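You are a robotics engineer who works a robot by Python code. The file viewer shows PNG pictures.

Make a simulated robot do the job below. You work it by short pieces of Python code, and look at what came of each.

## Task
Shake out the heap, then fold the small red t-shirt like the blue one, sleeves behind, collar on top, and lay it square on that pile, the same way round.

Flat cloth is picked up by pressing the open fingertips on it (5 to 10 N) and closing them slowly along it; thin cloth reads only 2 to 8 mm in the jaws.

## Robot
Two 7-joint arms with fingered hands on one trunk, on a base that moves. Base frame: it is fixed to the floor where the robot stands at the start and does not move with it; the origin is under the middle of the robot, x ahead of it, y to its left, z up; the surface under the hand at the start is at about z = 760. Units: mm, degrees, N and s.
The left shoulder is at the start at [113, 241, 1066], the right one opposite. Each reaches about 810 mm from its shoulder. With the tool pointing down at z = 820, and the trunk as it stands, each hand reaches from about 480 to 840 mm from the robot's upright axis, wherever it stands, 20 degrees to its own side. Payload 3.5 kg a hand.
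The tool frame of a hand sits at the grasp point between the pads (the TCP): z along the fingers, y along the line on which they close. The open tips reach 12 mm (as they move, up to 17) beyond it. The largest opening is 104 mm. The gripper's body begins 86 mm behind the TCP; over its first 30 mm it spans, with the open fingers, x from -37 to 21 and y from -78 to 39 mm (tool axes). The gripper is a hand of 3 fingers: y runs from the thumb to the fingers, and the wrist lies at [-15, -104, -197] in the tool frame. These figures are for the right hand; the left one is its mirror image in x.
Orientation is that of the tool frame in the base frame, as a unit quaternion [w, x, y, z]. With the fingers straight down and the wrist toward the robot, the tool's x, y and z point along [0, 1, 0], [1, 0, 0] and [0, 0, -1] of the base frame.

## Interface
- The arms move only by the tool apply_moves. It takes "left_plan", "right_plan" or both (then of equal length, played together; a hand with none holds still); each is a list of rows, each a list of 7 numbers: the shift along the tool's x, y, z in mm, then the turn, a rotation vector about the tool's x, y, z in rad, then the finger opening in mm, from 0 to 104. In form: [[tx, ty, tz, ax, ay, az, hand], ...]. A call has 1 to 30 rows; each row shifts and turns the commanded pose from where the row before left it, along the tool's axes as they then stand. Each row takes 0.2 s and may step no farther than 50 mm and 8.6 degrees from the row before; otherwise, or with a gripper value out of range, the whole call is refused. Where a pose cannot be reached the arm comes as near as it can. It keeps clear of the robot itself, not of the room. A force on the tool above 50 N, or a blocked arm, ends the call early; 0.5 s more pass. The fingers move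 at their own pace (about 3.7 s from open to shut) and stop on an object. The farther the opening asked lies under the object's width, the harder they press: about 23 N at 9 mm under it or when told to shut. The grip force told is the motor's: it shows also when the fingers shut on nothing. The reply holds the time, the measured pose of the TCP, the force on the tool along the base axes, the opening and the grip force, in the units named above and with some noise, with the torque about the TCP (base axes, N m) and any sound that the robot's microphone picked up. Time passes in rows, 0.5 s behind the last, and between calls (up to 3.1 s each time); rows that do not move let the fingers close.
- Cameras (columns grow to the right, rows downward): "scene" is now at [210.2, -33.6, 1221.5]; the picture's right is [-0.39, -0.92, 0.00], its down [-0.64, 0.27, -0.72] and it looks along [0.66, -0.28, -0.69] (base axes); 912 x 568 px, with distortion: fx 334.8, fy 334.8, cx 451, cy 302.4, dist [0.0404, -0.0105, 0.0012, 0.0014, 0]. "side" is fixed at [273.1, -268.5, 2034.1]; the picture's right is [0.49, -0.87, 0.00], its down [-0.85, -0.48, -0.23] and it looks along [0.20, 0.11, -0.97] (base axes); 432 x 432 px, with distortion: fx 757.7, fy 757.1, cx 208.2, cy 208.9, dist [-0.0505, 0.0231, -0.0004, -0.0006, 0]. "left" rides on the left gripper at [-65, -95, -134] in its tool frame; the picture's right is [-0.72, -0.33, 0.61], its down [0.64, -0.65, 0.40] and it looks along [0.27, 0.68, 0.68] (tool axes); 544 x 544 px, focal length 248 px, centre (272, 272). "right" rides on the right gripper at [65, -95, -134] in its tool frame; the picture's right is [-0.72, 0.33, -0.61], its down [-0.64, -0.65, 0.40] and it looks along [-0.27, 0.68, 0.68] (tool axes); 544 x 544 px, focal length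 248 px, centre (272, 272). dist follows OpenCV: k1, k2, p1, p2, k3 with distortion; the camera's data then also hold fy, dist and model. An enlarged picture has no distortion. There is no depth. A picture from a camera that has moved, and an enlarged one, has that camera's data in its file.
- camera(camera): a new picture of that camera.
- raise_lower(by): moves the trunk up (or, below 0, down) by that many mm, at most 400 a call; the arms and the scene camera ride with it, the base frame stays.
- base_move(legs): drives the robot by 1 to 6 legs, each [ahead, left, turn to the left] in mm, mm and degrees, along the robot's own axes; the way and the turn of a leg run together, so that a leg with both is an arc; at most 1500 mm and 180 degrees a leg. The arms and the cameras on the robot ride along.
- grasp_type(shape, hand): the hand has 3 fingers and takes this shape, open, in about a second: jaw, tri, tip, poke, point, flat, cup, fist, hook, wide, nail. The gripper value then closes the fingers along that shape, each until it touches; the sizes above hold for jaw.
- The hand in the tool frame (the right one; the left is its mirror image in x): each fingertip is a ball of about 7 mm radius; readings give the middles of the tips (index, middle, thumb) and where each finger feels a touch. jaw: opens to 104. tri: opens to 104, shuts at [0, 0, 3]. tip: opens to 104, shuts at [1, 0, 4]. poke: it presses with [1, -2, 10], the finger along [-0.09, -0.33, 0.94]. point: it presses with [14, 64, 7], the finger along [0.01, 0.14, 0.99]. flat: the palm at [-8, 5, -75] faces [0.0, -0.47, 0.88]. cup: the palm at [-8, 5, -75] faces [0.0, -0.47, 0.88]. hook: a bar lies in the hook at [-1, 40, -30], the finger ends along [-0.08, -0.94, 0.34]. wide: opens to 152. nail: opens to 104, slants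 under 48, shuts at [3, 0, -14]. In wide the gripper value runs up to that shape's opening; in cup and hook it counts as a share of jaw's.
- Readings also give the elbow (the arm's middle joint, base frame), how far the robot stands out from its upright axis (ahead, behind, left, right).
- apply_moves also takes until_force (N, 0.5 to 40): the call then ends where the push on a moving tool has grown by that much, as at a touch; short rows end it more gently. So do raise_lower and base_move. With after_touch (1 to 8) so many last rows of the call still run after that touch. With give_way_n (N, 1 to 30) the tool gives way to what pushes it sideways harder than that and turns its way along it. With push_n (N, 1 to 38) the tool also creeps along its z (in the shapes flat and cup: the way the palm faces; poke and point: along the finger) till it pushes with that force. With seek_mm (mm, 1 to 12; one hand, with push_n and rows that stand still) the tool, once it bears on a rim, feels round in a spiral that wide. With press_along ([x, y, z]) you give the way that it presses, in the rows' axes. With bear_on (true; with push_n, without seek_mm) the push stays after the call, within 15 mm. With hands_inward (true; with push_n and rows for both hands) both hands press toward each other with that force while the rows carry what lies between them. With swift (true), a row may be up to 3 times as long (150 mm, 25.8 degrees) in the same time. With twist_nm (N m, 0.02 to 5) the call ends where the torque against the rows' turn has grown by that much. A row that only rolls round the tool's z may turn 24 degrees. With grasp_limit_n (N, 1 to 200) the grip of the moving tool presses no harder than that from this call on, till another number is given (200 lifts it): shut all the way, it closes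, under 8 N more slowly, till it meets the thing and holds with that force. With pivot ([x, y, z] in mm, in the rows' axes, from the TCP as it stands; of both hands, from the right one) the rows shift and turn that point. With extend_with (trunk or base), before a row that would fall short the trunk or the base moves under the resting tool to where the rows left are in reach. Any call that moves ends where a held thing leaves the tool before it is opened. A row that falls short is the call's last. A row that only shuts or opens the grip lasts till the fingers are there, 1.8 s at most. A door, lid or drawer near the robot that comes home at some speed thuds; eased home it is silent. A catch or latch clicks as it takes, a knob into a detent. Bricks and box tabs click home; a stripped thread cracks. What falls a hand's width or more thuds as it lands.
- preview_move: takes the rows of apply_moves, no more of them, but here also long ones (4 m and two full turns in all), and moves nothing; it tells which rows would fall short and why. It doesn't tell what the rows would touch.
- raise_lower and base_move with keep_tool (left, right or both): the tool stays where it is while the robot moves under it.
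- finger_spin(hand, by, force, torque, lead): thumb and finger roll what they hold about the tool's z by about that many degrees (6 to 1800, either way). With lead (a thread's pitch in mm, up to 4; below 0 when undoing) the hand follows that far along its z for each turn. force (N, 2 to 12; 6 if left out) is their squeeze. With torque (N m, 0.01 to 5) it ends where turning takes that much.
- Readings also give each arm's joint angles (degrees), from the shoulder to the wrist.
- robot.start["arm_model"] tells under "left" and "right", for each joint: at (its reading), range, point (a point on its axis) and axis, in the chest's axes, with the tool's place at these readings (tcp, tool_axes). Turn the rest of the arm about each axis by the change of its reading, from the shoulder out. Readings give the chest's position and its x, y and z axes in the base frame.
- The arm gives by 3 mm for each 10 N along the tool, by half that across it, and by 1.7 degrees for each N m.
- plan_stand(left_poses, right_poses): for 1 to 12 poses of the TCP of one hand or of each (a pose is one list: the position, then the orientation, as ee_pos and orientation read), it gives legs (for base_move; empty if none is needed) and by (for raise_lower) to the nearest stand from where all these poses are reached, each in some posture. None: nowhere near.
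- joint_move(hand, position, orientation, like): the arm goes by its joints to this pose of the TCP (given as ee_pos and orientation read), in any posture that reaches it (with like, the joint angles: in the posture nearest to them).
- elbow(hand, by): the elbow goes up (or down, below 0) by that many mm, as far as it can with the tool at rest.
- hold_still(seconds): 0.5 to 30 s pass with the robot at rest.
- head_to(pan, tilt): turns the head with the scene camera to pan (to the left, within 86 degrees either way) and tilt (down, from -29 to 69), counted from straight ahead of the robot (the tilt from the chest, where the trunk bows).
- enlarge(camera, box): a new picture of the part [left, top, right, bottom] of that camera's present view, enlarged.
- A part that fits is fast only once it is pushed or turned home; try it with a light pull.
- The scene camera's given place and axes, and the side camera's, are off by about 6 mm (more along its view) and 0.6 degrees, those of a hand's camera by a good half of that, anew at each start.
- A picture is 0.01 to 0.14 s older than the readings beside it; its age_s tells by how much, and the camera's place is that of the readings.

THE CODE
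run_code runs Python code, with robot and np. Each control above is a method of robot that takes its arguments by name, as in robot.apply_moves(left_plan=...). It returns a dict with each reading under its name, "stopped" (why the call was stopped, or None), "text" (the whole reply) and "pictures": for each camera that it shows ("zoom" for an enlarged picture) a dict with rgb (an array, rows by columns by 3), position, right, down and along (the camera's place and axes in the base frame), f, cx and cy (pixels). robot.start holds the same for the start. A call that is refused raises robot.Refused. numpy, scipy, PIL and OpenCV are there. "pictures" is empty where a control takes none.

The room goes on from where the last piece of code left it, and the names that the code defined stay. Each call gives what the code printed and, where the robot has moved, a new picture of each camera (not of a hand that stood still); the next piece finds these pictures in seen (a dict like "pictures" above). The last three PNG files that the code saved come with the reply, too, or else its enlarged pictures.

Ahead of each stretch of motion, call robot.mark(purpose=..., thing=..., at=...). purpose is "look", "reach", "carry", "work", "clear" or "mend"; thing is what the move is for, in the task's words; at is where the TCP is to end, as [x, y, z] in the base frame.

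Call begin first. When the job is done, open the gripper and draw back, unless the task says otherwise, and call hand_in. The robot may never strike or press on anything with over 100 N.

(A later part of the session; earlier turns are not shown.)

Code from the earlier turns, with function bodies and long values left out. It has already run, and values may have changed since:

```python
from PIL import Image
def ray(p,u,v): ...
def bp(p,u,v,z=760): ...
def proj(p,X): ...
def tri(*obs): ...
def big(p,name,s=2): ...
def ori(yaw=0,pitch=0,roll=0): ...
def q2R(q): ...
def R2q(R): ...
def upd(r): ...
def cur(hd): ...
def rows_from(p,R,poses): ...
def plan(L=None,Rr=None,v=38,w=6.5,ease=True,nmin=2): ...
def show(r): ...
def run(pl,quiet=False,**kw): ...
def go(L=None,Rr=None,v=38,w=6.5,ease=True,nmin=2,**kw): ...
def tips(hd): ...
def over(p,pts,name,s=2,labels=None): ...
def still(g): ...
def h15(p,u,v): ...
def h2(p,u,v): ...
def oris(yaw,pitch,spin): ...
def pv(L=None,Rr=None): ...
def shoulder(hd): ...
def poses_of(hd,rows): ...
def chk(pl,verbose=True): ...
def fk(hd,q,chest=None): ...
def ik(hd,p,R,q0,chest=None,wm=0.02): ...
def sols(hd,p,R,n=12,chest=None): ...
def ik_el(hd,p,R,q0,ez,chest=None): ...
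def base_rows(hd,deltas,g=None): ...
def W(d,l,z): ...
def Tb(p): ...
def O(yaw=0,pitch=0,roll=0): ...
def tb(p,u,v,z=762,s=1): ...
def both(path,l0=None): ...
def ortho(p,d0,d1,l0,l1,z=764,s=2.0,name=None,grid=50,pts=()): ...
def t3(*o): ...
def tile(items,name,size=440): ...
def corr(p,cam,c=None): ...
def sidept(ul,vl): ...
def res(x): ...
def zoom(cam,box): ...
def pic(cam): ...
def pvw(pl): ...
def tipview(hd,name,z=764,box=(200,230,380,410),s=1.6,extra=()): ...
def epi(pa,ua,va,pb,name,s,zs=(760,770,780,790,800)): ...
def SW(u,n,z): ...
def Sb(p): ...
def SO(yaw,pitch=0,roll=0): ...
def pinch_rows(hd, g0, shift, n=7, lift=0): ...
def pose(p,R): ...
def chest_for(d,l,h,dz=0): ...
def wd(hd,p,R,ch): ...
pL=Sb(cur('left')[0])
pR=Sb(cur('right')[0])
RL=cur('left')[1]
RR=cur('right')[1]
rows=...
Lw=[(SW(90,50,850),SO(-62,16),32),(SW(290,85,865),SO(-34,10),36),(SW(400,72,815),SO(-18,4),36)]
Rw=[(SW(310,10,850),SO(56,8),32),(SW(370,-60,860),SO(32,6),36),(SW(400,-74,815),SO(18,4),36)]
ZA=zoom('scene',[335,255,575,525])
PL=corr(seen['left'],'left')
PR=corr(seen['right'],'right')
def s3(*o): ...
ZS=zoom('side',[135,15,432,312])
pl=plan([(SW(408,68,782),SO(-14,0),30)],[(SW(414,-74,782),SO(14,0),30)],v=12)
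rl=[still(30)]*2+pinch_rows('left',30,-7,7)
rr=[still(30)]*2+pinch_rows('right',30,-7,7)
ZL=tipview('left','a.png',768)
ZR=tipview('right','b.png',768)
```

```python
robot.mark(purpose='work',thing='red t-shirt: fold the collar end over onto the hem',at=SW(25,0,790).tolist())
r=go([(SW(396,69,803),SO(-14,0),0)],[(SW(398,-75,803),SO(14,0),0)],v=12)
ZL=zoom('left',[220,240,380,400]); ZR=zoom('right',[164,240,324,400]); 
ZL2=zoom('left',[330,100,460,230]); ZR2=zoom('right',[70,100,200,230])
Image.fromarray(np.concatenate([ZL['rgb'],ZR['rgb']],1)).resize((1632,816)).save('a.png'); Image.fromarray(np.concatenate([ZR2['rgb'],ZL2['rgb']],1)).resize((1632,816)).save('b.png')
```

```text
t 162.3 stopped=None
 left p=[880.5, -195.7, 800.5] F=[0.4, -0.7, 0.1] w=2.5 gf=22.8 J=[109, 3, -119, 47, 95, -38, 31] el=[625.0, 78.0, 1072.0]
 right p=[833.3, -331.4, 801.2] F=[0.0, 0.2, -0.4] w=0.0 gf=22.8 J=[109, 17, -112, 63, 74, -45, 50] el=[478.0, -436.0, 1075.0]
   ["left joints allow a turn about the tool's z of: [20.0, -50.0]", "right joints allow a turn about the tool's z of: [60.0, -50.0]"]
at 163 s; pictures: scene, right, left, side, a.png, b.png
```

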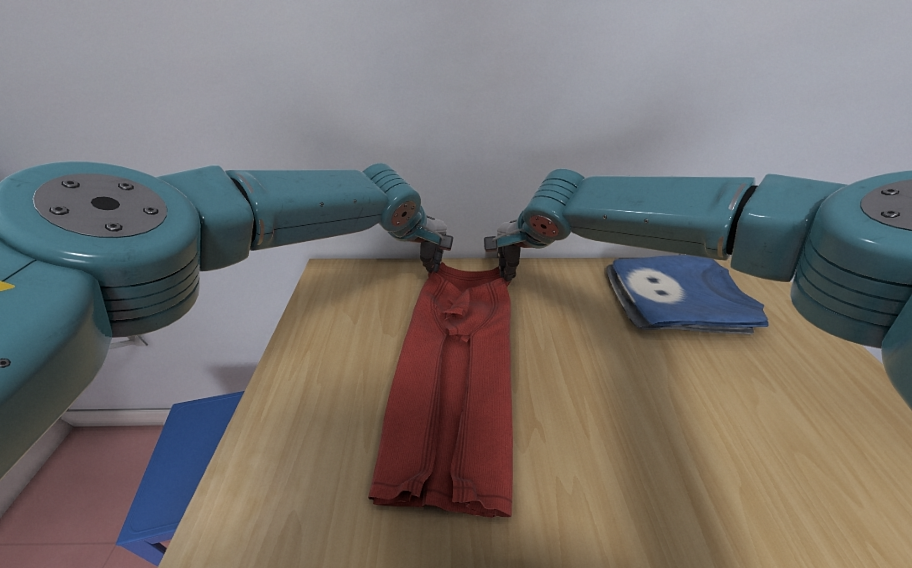

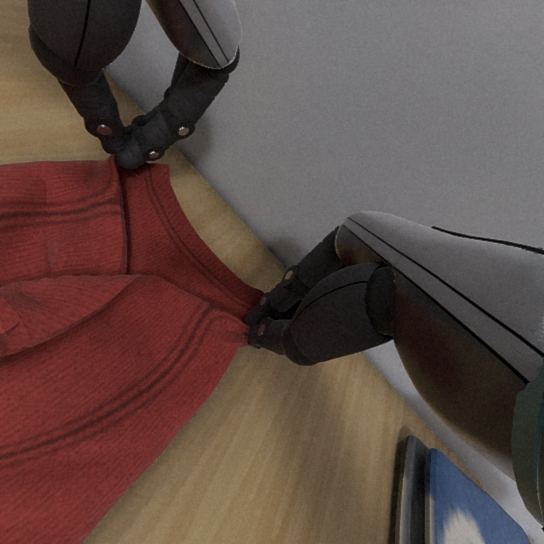

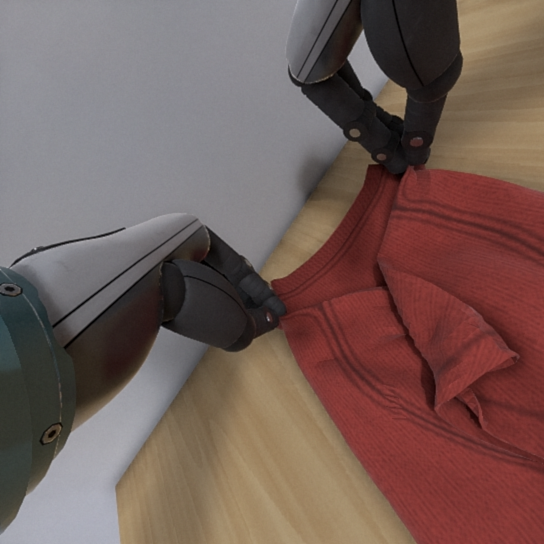

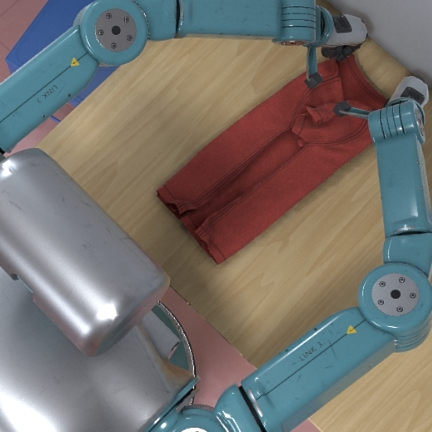

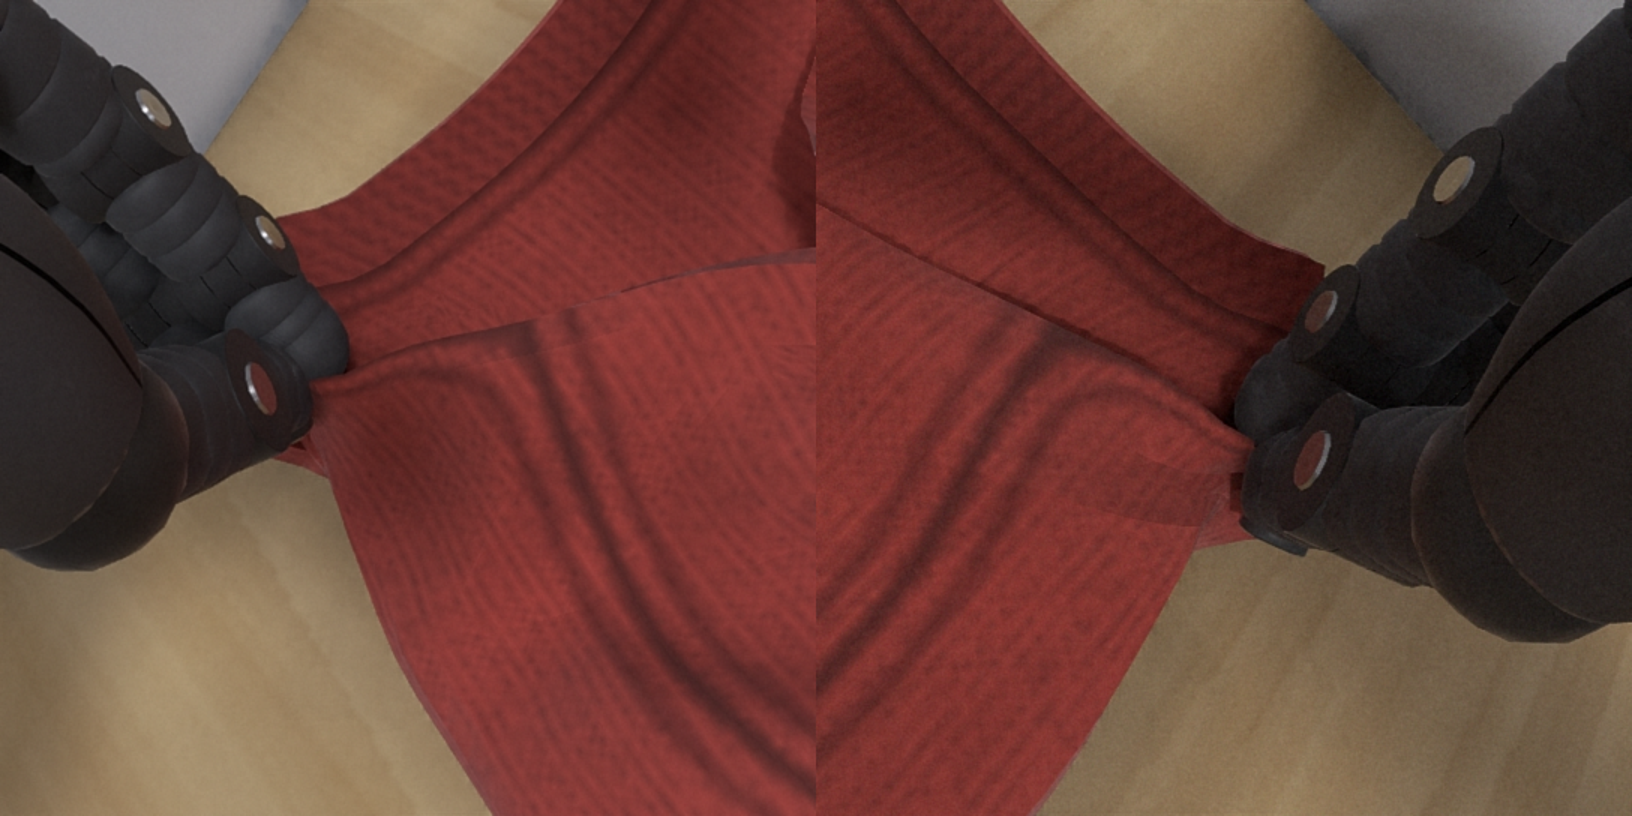

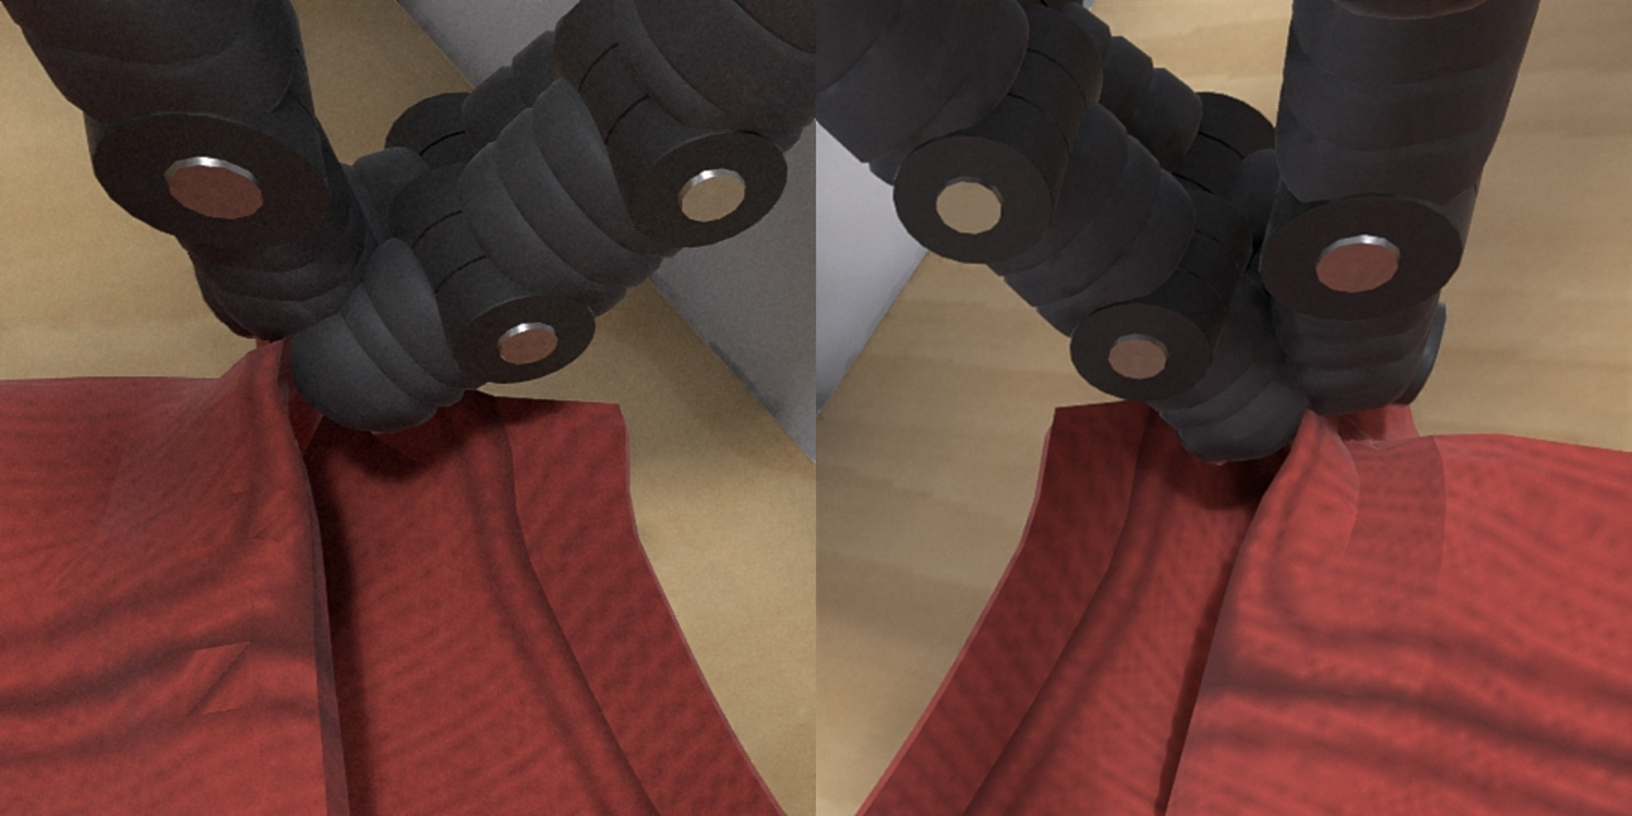

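```python
Lw=[(SW(378,70,846),SO(-14,8),0),(SW(325,71,880),SO(-15,20),0)]
Rw=[(SW(379,-74,846),SO(14,8),0),(SW(325,-73,880),SO(15,20),0)]
pl=plan(Lw,Rw,v=18,w=3.5); assert pvw(pl)
r=run(pl,quiet=True)
r=upd(robot.base_move(legs=[[-235,25,0]])); show(r); print(Tb([*r['robot x, y, heading'][:2],0]),r['robot x, y, heading'][2],Sb(cur('left')[0]),Sb(cur('right')[0]))
ZS=zoom('side',[135,15,432,312]); ortho(ZS,420,940,-260,160,s=2,name='a.png',pts=[Tb(SW(u,n,0)) for u in(0,200,400) for n in(-90,0,90)])
```

```text
9 rows ['every row is in reach']
t 167.6 stopped=None
 left p=[590.4, -82.4, 881.0] F=[-0.2, -0.3, -0.6] w=1.9 gf=23.5 J=[119, 26, -116, 98, 37, -44, 86] el=[408.0, 283.0, 1124.0]
 right p=[539.4, -216.9, 880.7] F=[0.8, 0.6, 0.4] w=0.0 gf=22.8 J=[117, 33, -113, 107, 33, -57, 91] el=[200.0, -418.0, 1113.0]
[-68.9  33.3   0. ] -15.9 [ 84.   72.6 881. ] [ 83.4 -71.2 880.7]
at 168 s; pictures: scene, right, left, side, a.png
```

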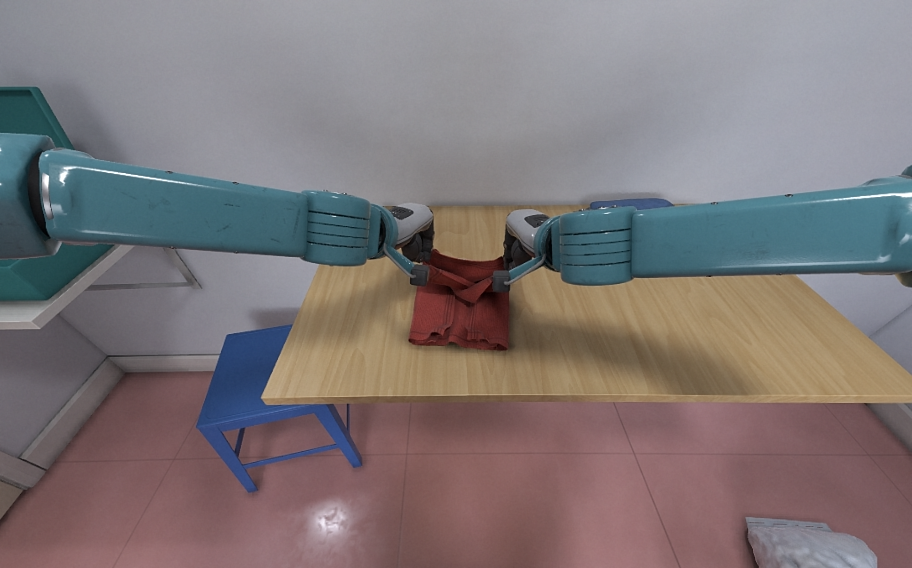

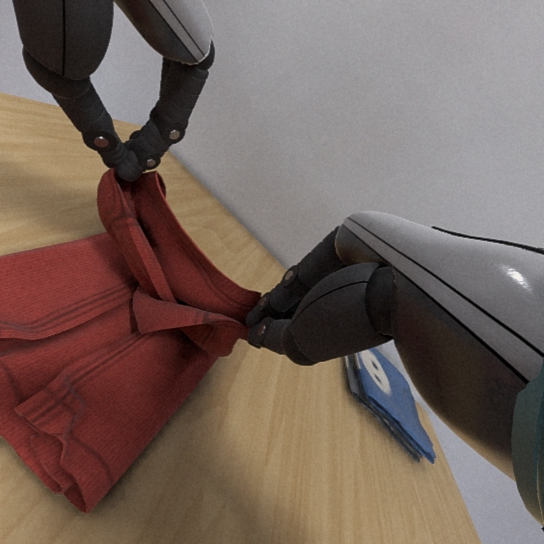

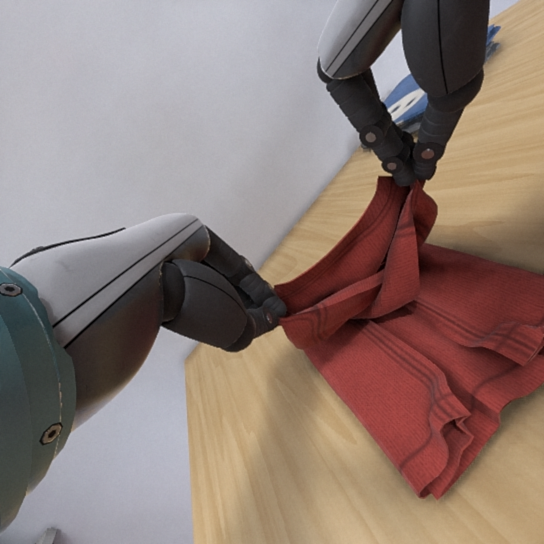

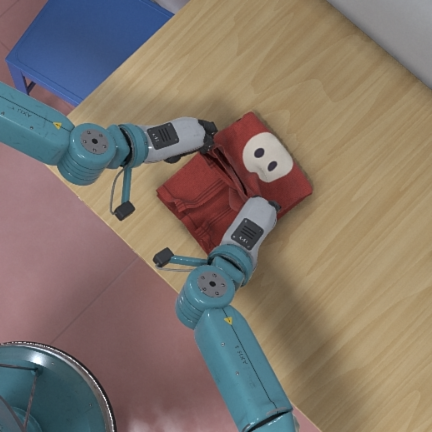

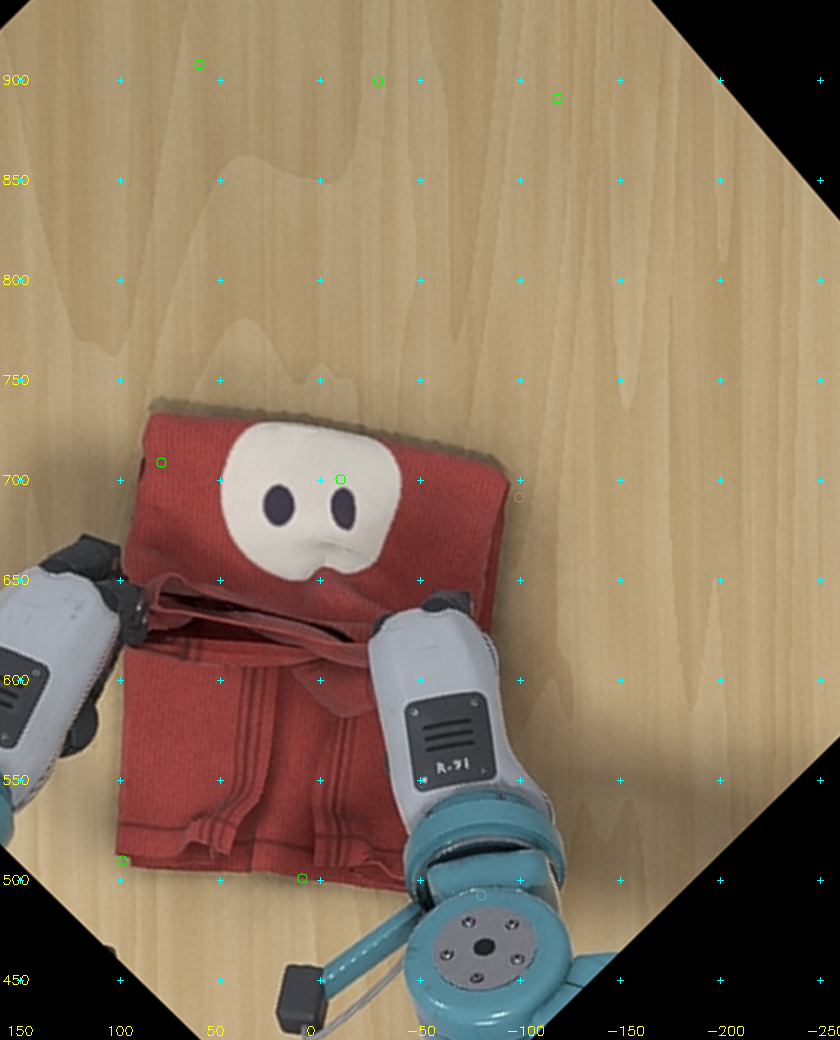

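```python
Lw=[(SW(48,75,836),SO(-16,32),0),(SW(20,77,797),SO(-16,38),0)]
Rw=[(SW(50,-68,836),SO(16,32),0),(SW(24,-66,797),SO(16,38),0)]
pl=plan(Lw,Rw,v=14,w=3); assert pvw(pl)
r=run(pl)
ZS=zoom('side',[135,80,345,290]); ortho(ZS,440,760,-140,160,z=775,s=3,name='a.png',pts=[Tb(SW(u,n,0)) for u in(0,200) for n in(-90,0,90)])
ZL=zoom('left',[230,130,544,444]); big(ZL,'b.png',1.8)
ZR=zoom('right',[0,130,314,444]); big(ZR,'c.png',1.8)
```

```text
10 rows ['every row is in reach']
t 170.6 stopped=None
 left p=[533.3, -55.9, 796.7] F=[-0.4, 0.3, 0.3] w=2.2 gf=23.3 J=[95, 35, -114, 114, -17, -61, 109] el=[399.0, 329.0, 1009.0]
 right p=[486.5, -192.2, 796.4] F=[1.6, 0.5, 0.9] w=0.0 gf=23.1 J=[97, 34, -118, 118, -13, -74, 112] el=[193.0, -424.0, 1016.0]
   ["left joints allow a turn about the tool's z of: [320.0, -120.0]", "right joints allow a turn about the tool's z of: [90.0, -330.0]"]
at 171 s; pictures: scene, right, left, side, a.png, b.png, c.png
```

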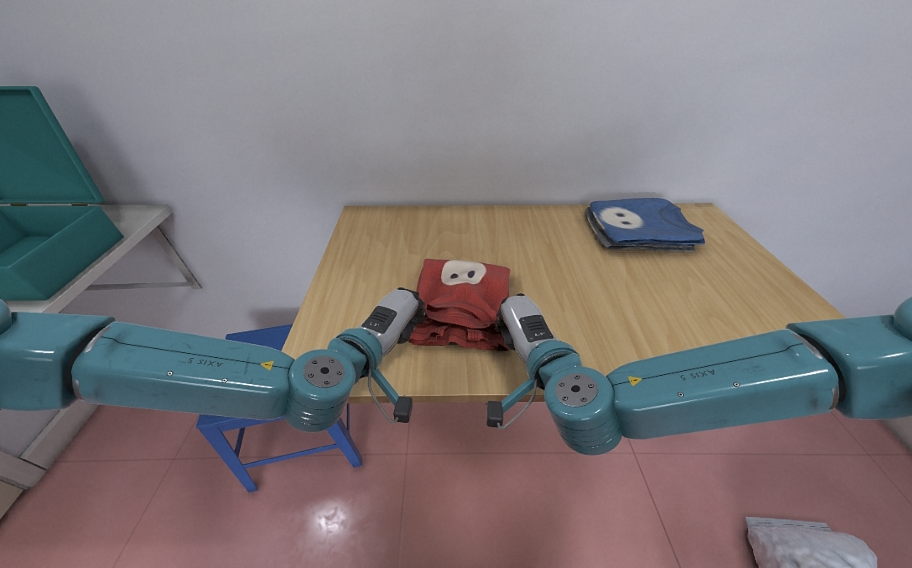

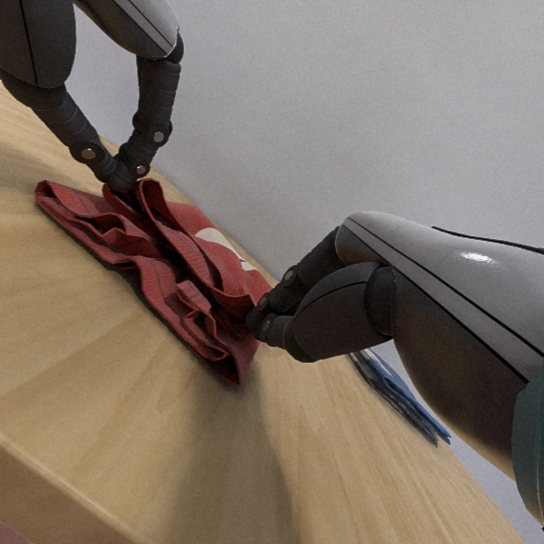

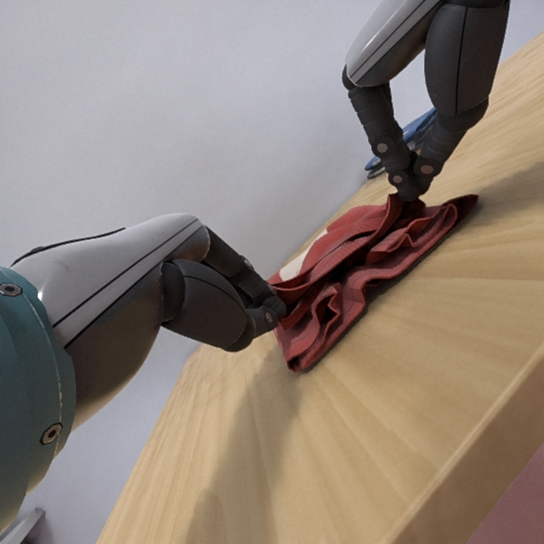

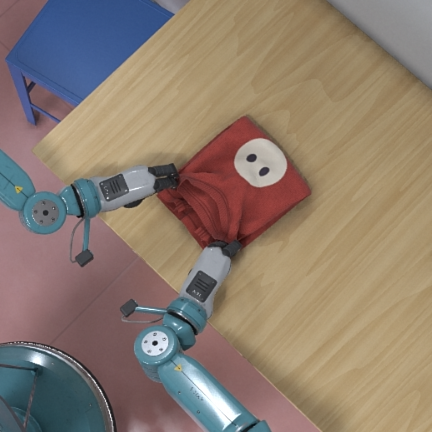

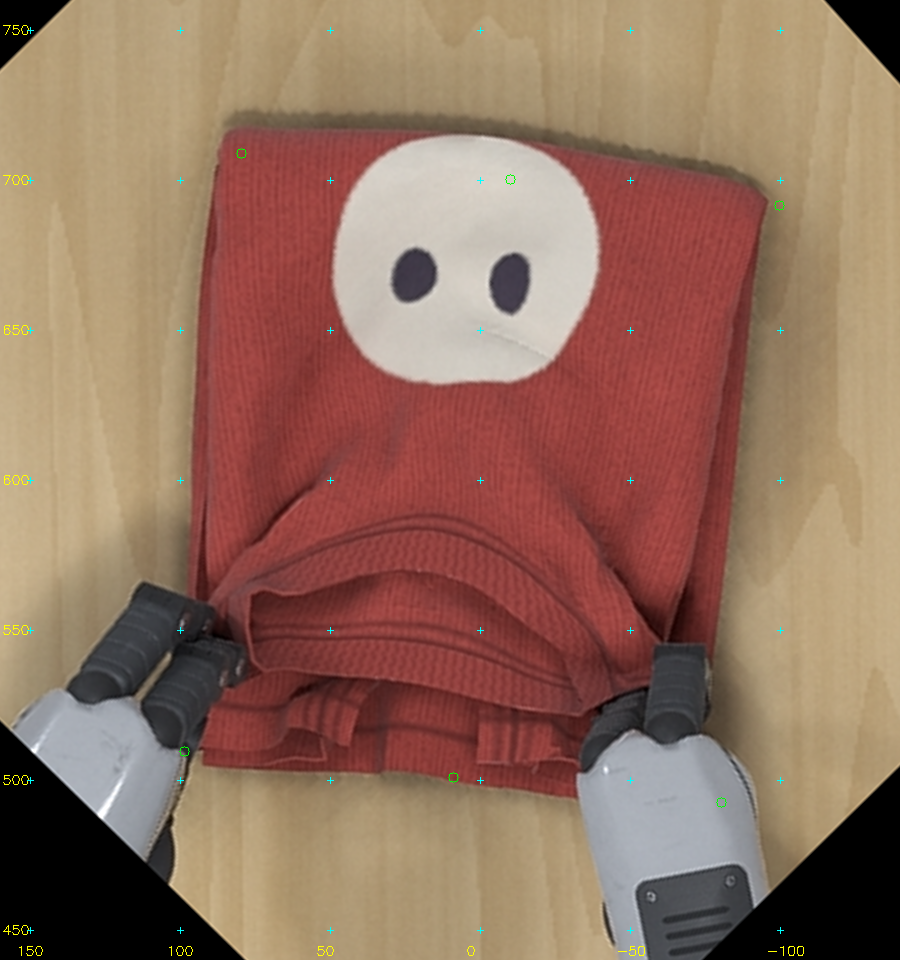

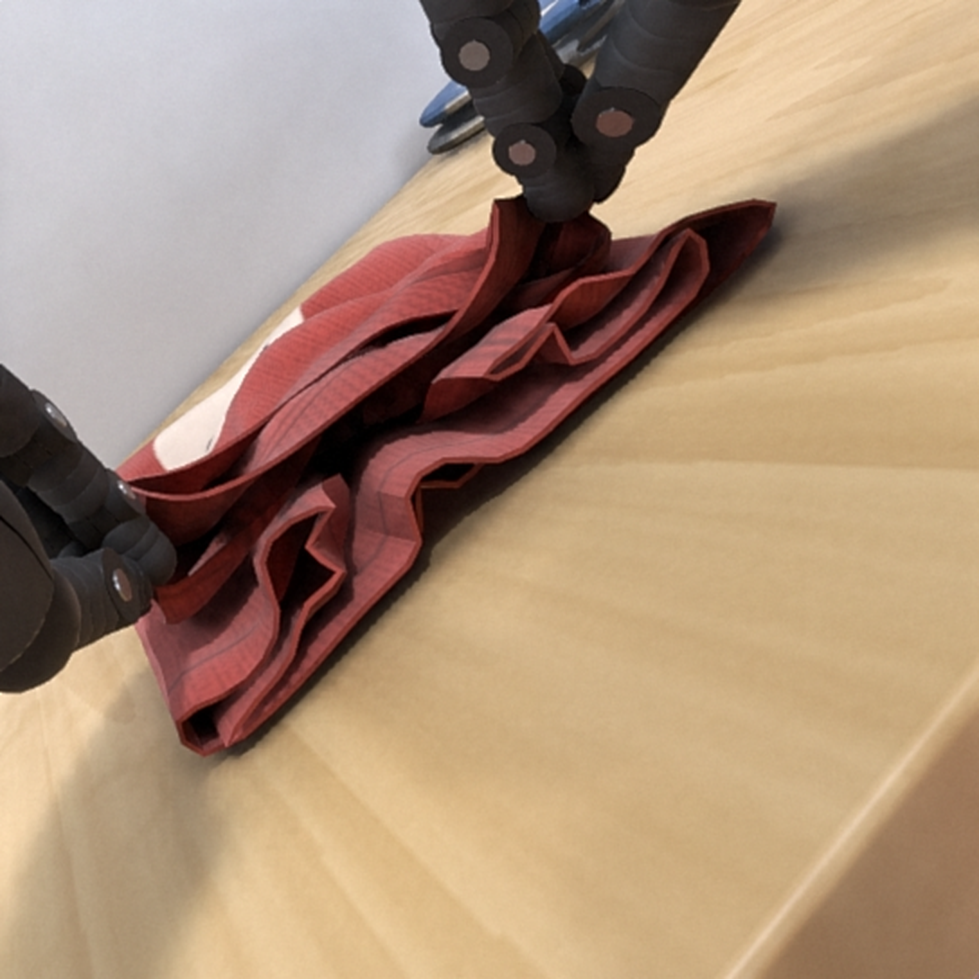

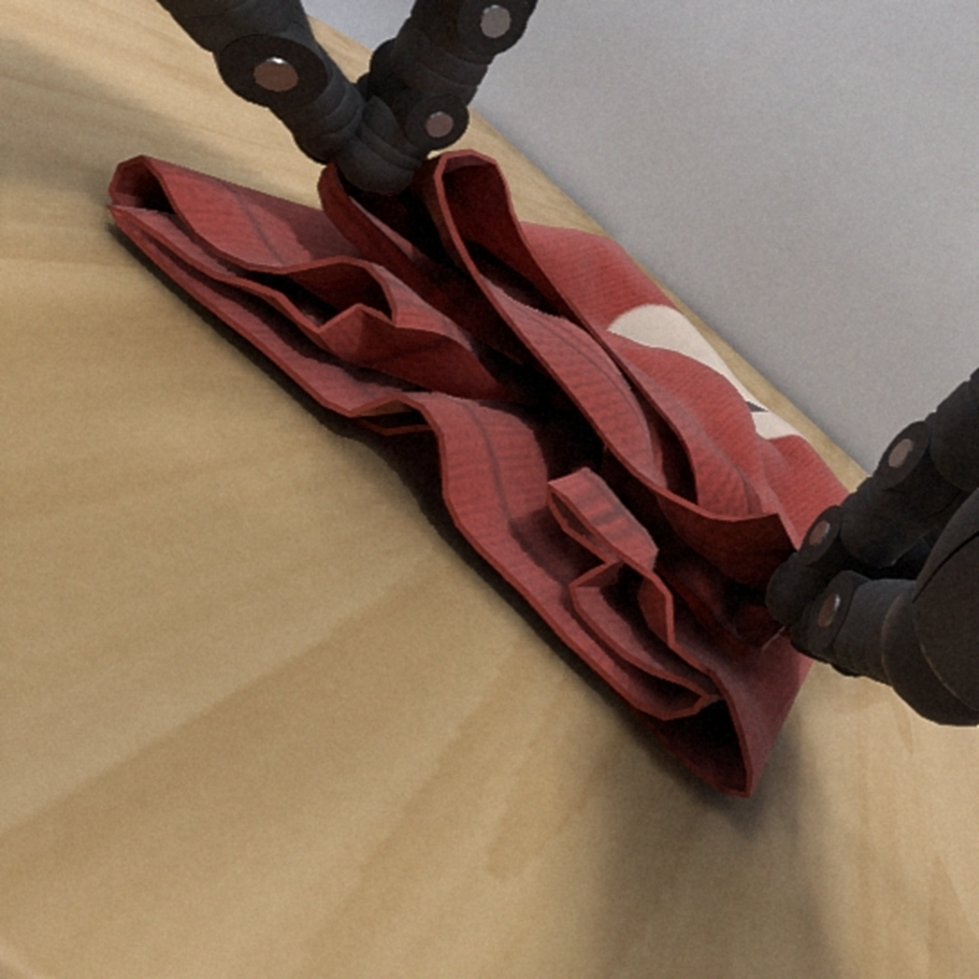

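```python
S_=pic('scene'); Z=zoom('scene',[400,320,510,410]); big(Z,'a.png',1.2)
print([Tb(bp(ZL,u/1.8,v/1.8,760)) for u,v in[(975,680),(850,845),(755,975)]])
SD=pic('side'); print([Tb(bp(SD,u,v,760)) for u,v in[(32,151),(140,256),(300,413)]])
print('hemL',t3((ZL,207,754,1.8),(ZR,112,203,1.8)),'hemR',t3((ZL,773,205,1.8),(ZR,748,795,1.8)))
print('tipR',t3((ZL,497,200,1.8),(ZR,780,513,1.8)))
print(Tb(cur('left')[0]),Tb(cur('right')[0]))
```

```text
[array([417.2,  31. , 760. ]), array([416.6,  52. , 760. ]), array([415.9,  67.3, 760. ])]
[array([410.7, 308.9, 760. ]), array([413. ,  39.3, 760. ]), array([ 413.6, -332.6,  760. ])]
hemL (array([509.6,  98.1, 765.1]), [1.1, 1.1]) hemR (array([501.8, -73.5, 761.3]), [1.0, 1.0])
tipR (array([525.4, -40.6, 802.2]), [0.8, 0.8])
[529.6  84.  796.7] [519.7 -59.7 796.4]
at 171 s; pictures: a.png
```

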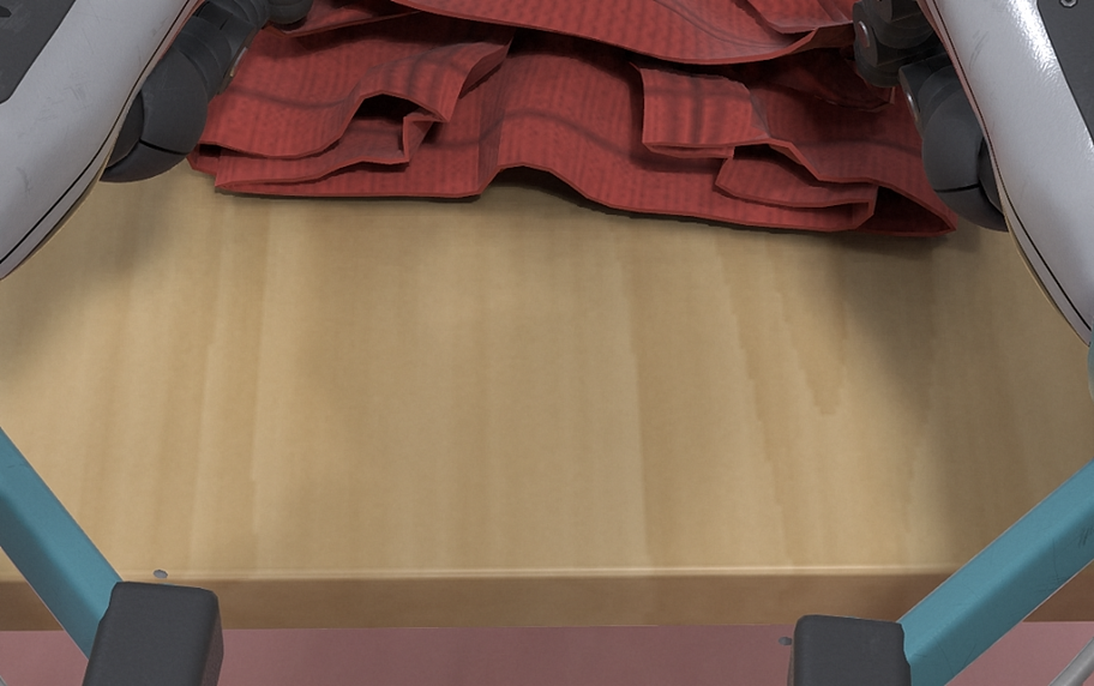

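```python
Lw=[(W(505,86,791),O(-20,38),0),(W(494,87,784),O(-20,38),0)]
Rw=[(W(497,-60,791),O(12,38),0),(W(487,-60,784),O(12,38),0)]
pl=plan(Lw,Rw,v=9,w=3); assert pvw(pl)
r=run(pl,quiet=True)
robot.mark(purpose='clear',thing='red t-shirt: let go of the shoulders',at=W(470,12,850).tolist())
def rel(hd,steps):
    p,R=cur(hd); return rows_from(p,R,[(p+W(*d),R,g) for d,g in steps])
steps=[((0,0,0),12),((-1,0,0),16),((-4,0,1),18),((-12,0,4),18),((-24,0,12),18),((-32,0,28),18),((-30,0,50),18),((-22,0,65),18)]
pl={k:rel(k,steps) for k in('left','right')}; assert pvw(pl)
r=run(pl)
ZS=zoom('side',[135,80,345,290]); ortho(ZS,440,760,-140,160,z=778,s=3,name='a.png')
ZA=zoom('scene',[385,250,545,370]); big(ZA,'b.png',1.4)
```

```text
7 rows ['every row is in reach']
8 rows ['every row is in reach']
t 175.8 stopped=None
 left p=[478.3, -38.8, 848.4] F=[-0.6, 0.8, -0.9] w=17.7 gf=0.0 J=[98, 38, -112, 131, -10, -74, 102] el=[397.0, 346.0, 1025.0]
 right p=[433.5, -177.9, 848.8] F=[1.3, 0.9, 0.8] w=16.7 gf=0.1 J=[101, 39, -117, 134, -10, -83, 107] el=[180.0, -440.0, 1038.0]
   ["left joints allow a turn about the tool's z of: [330.0, -50.0]", "right joints allow a turn about the tool's z of: [40.0, -340.0]"]
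at 176 s; pictures: scene, right, left, side, a.png, b.png
```

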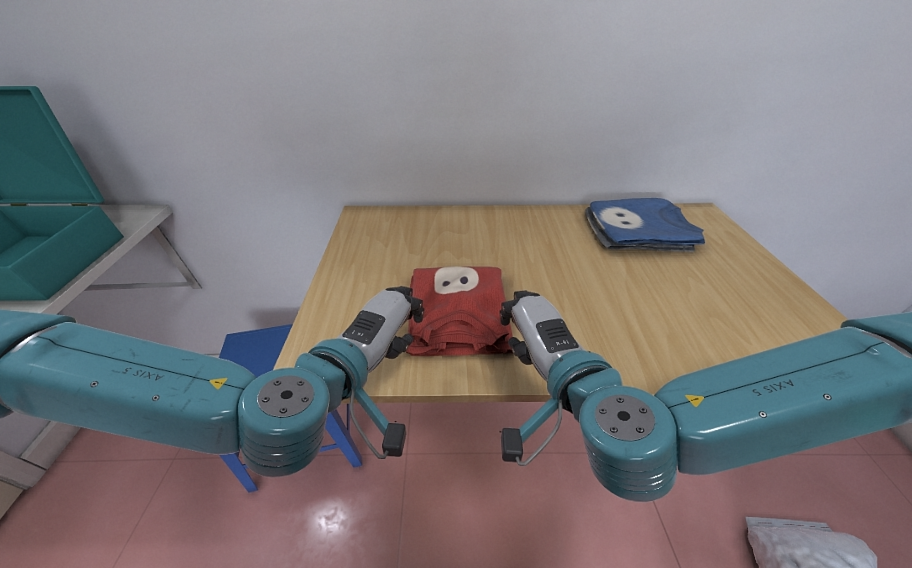

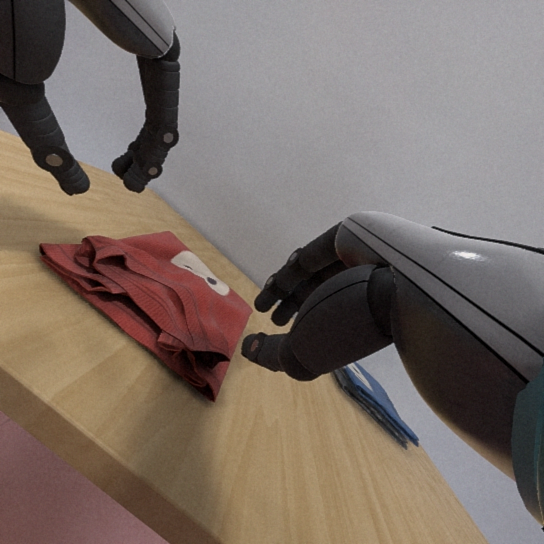

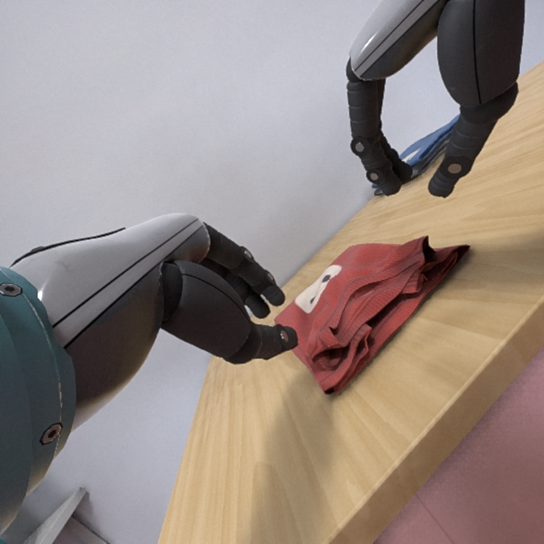

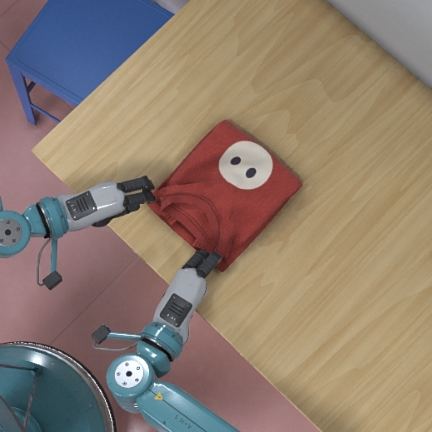

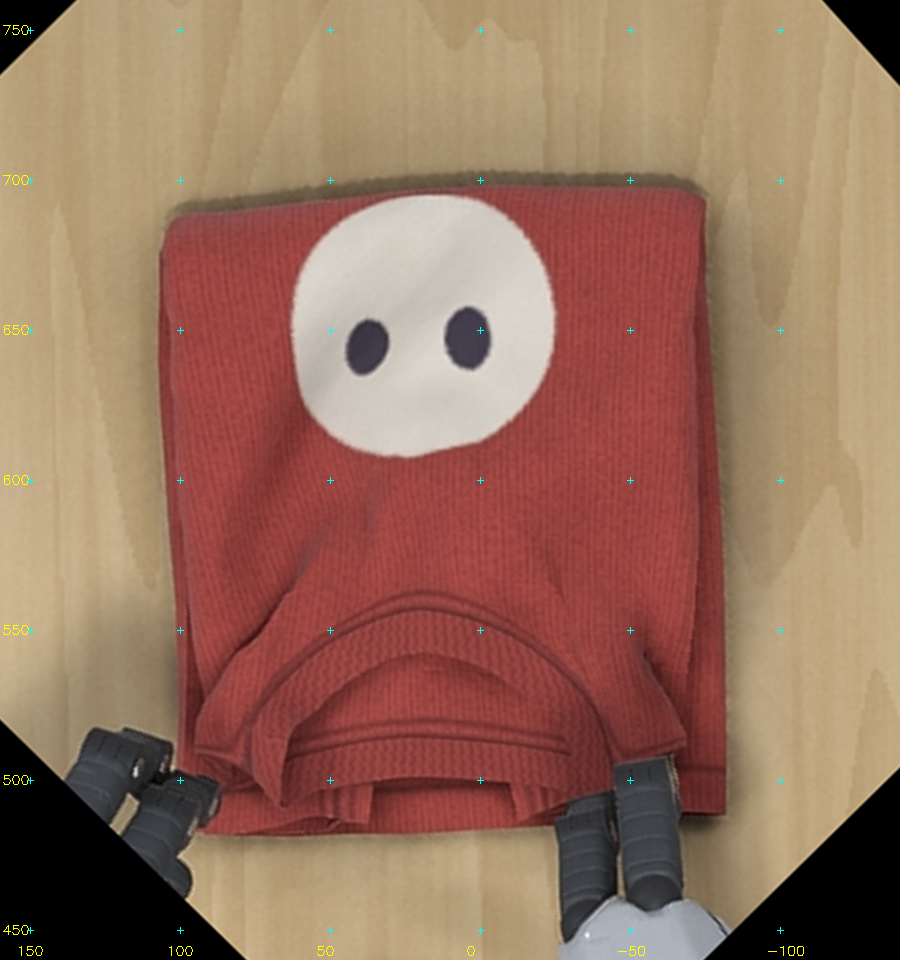

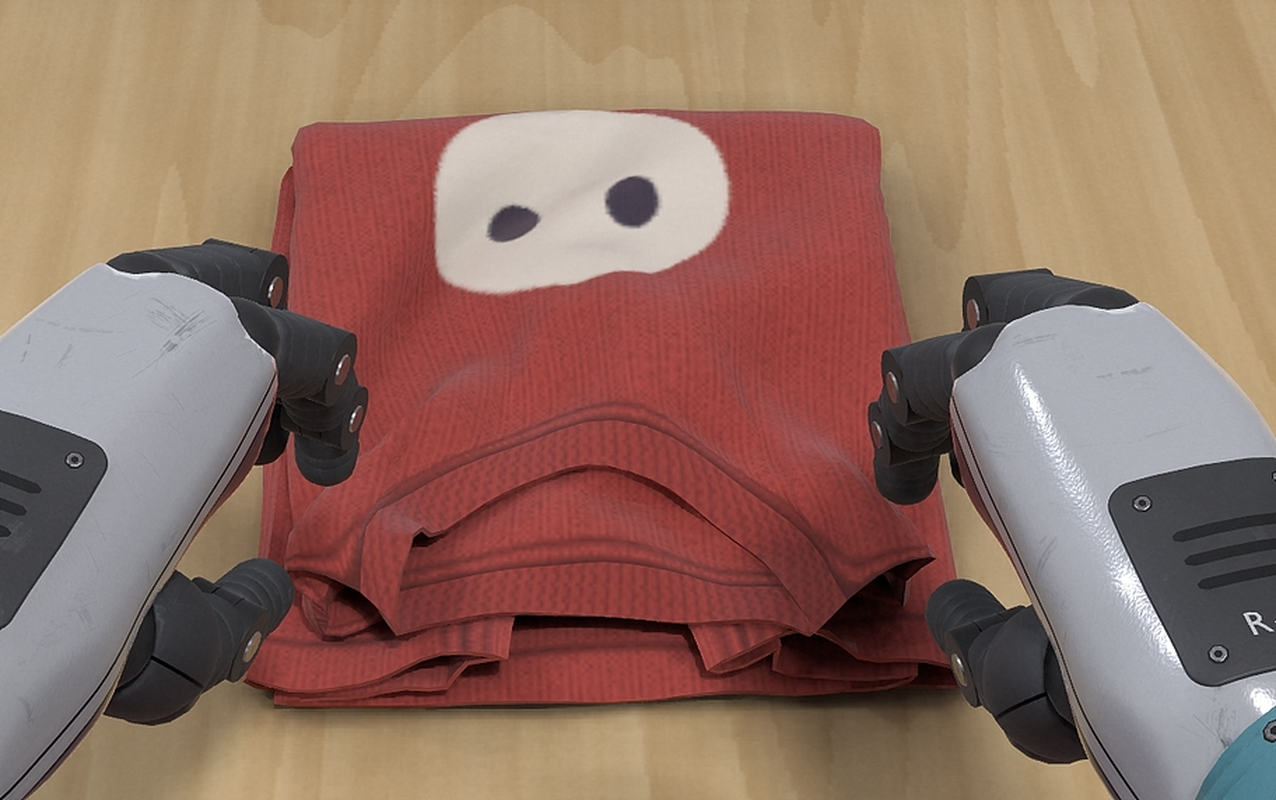

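```python
robot.mark(purpose='reach',thing='folded red t-shirt',at=W(575,12,785).tolist())
Lw=[(W(540,76,845),O(-24,32),17),(W(580,70,797),O(-24,28),17)]
Rw=[(W(540,-52,845),O(14,32),17),(W(582,-48,797),O(14,28),17)]
pl=plan(Lw,Rw,v=24); assert pvw(pl); run(pl,quiet=True)
r=go([(W(580,70,778),O(-24,28),17)],[(W(582,-48,778),O(14,28),17)],v=3,ease=False,until_force=3)
print(Tb(tips('left')),Tb(tips('right')))
robot.mark(purpose='work',thing='folded red t-shirt: slide it over the front edge',at=W(462,12,780).tolist())
fr=np.array([0,0,0,1,2,3,3,3,3,3,3,3,3,2,1.]); fr/=fr.sum()
pl={'left':base_rows('left',[W(-116,0,0)*f for f in fr]),'right':base_rows('right',[W(-121,0,0)*f for f in fr])}; assert pvw(pl)
r=run(pl,push_n=3,press_along=[0,-np.sin(np.radians(28)),np.cos(np.radians(28))])
ZS=zoom('side',[90,125,300,335]); ortho(ZS,320,640,-140,160,z=775,s=3,name='a.png')
```

```text
8 rows ['every row is in reach']
t 179.7 stopped=stopped in row 6 (left hand): the force on the tool changed by as much as was asked; the commanded pose now lies on the row's line, as far along as the tool got
 left p=[577.7, -83.2, 786.2] F=[0.7, 0.7, 1.6] w=18.9 gf=0.0 J=[99, 29, -112, 99, 3, -45, 99] el=[409.0, 297.0, 1028.0]
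 right p=[550.0, -197.3, 786.6] F=[0.8, 0.1, 2.0] w=18.6 gf=0.1 J=[101, 30, -115, 102, 3, -54, 105] el=[212.0, -408.0, 1035.0]
   ["left joints allow a turn about the tool's z of: [330.0, -170.0]", "right joints allow a turn about the tool's z of: [160.0, -340.0]", "stopped in row 6 (left hand): the force on the tool changed by as much as was asked; the commanded pose now lies on the row's line, as far along as the tool got"]
[[591.3  57.1 790.5]
 [598.2  73.3 790.1]
 [567.3  74.6 777.2]] [[596.1 -38.5 791.3]
 [601.  -55.  790.2]
 [569.6 -50.7 776.3]]
15 rows ['every row is in reach']
t 183.4 stopped=None
 left p=[465.9, -53.2, 781.5] F=[2.2, -0.5, 3.7] w=12.1 gf=0.7 J=[92, 35, -111, 124, -5, -66, 98] el=[396.0, 332.0, 998.0]
 right p=[433.5, -165.5, 787.2] F=[1.9, -0.1, 3.0] w=19.2 gf=5.4 J=[95, 37, -114, 128, -4, -76, 104] el=[183.0, -431.0, 1010.0]
   ["left joints allow a turn about the tool's z of: [330.0, -70.0]", "right joints allow a turn about the tool's z of: [80.0, -340.0]"]
at 184 s; pictures: scene, right, left, side, a.png
```

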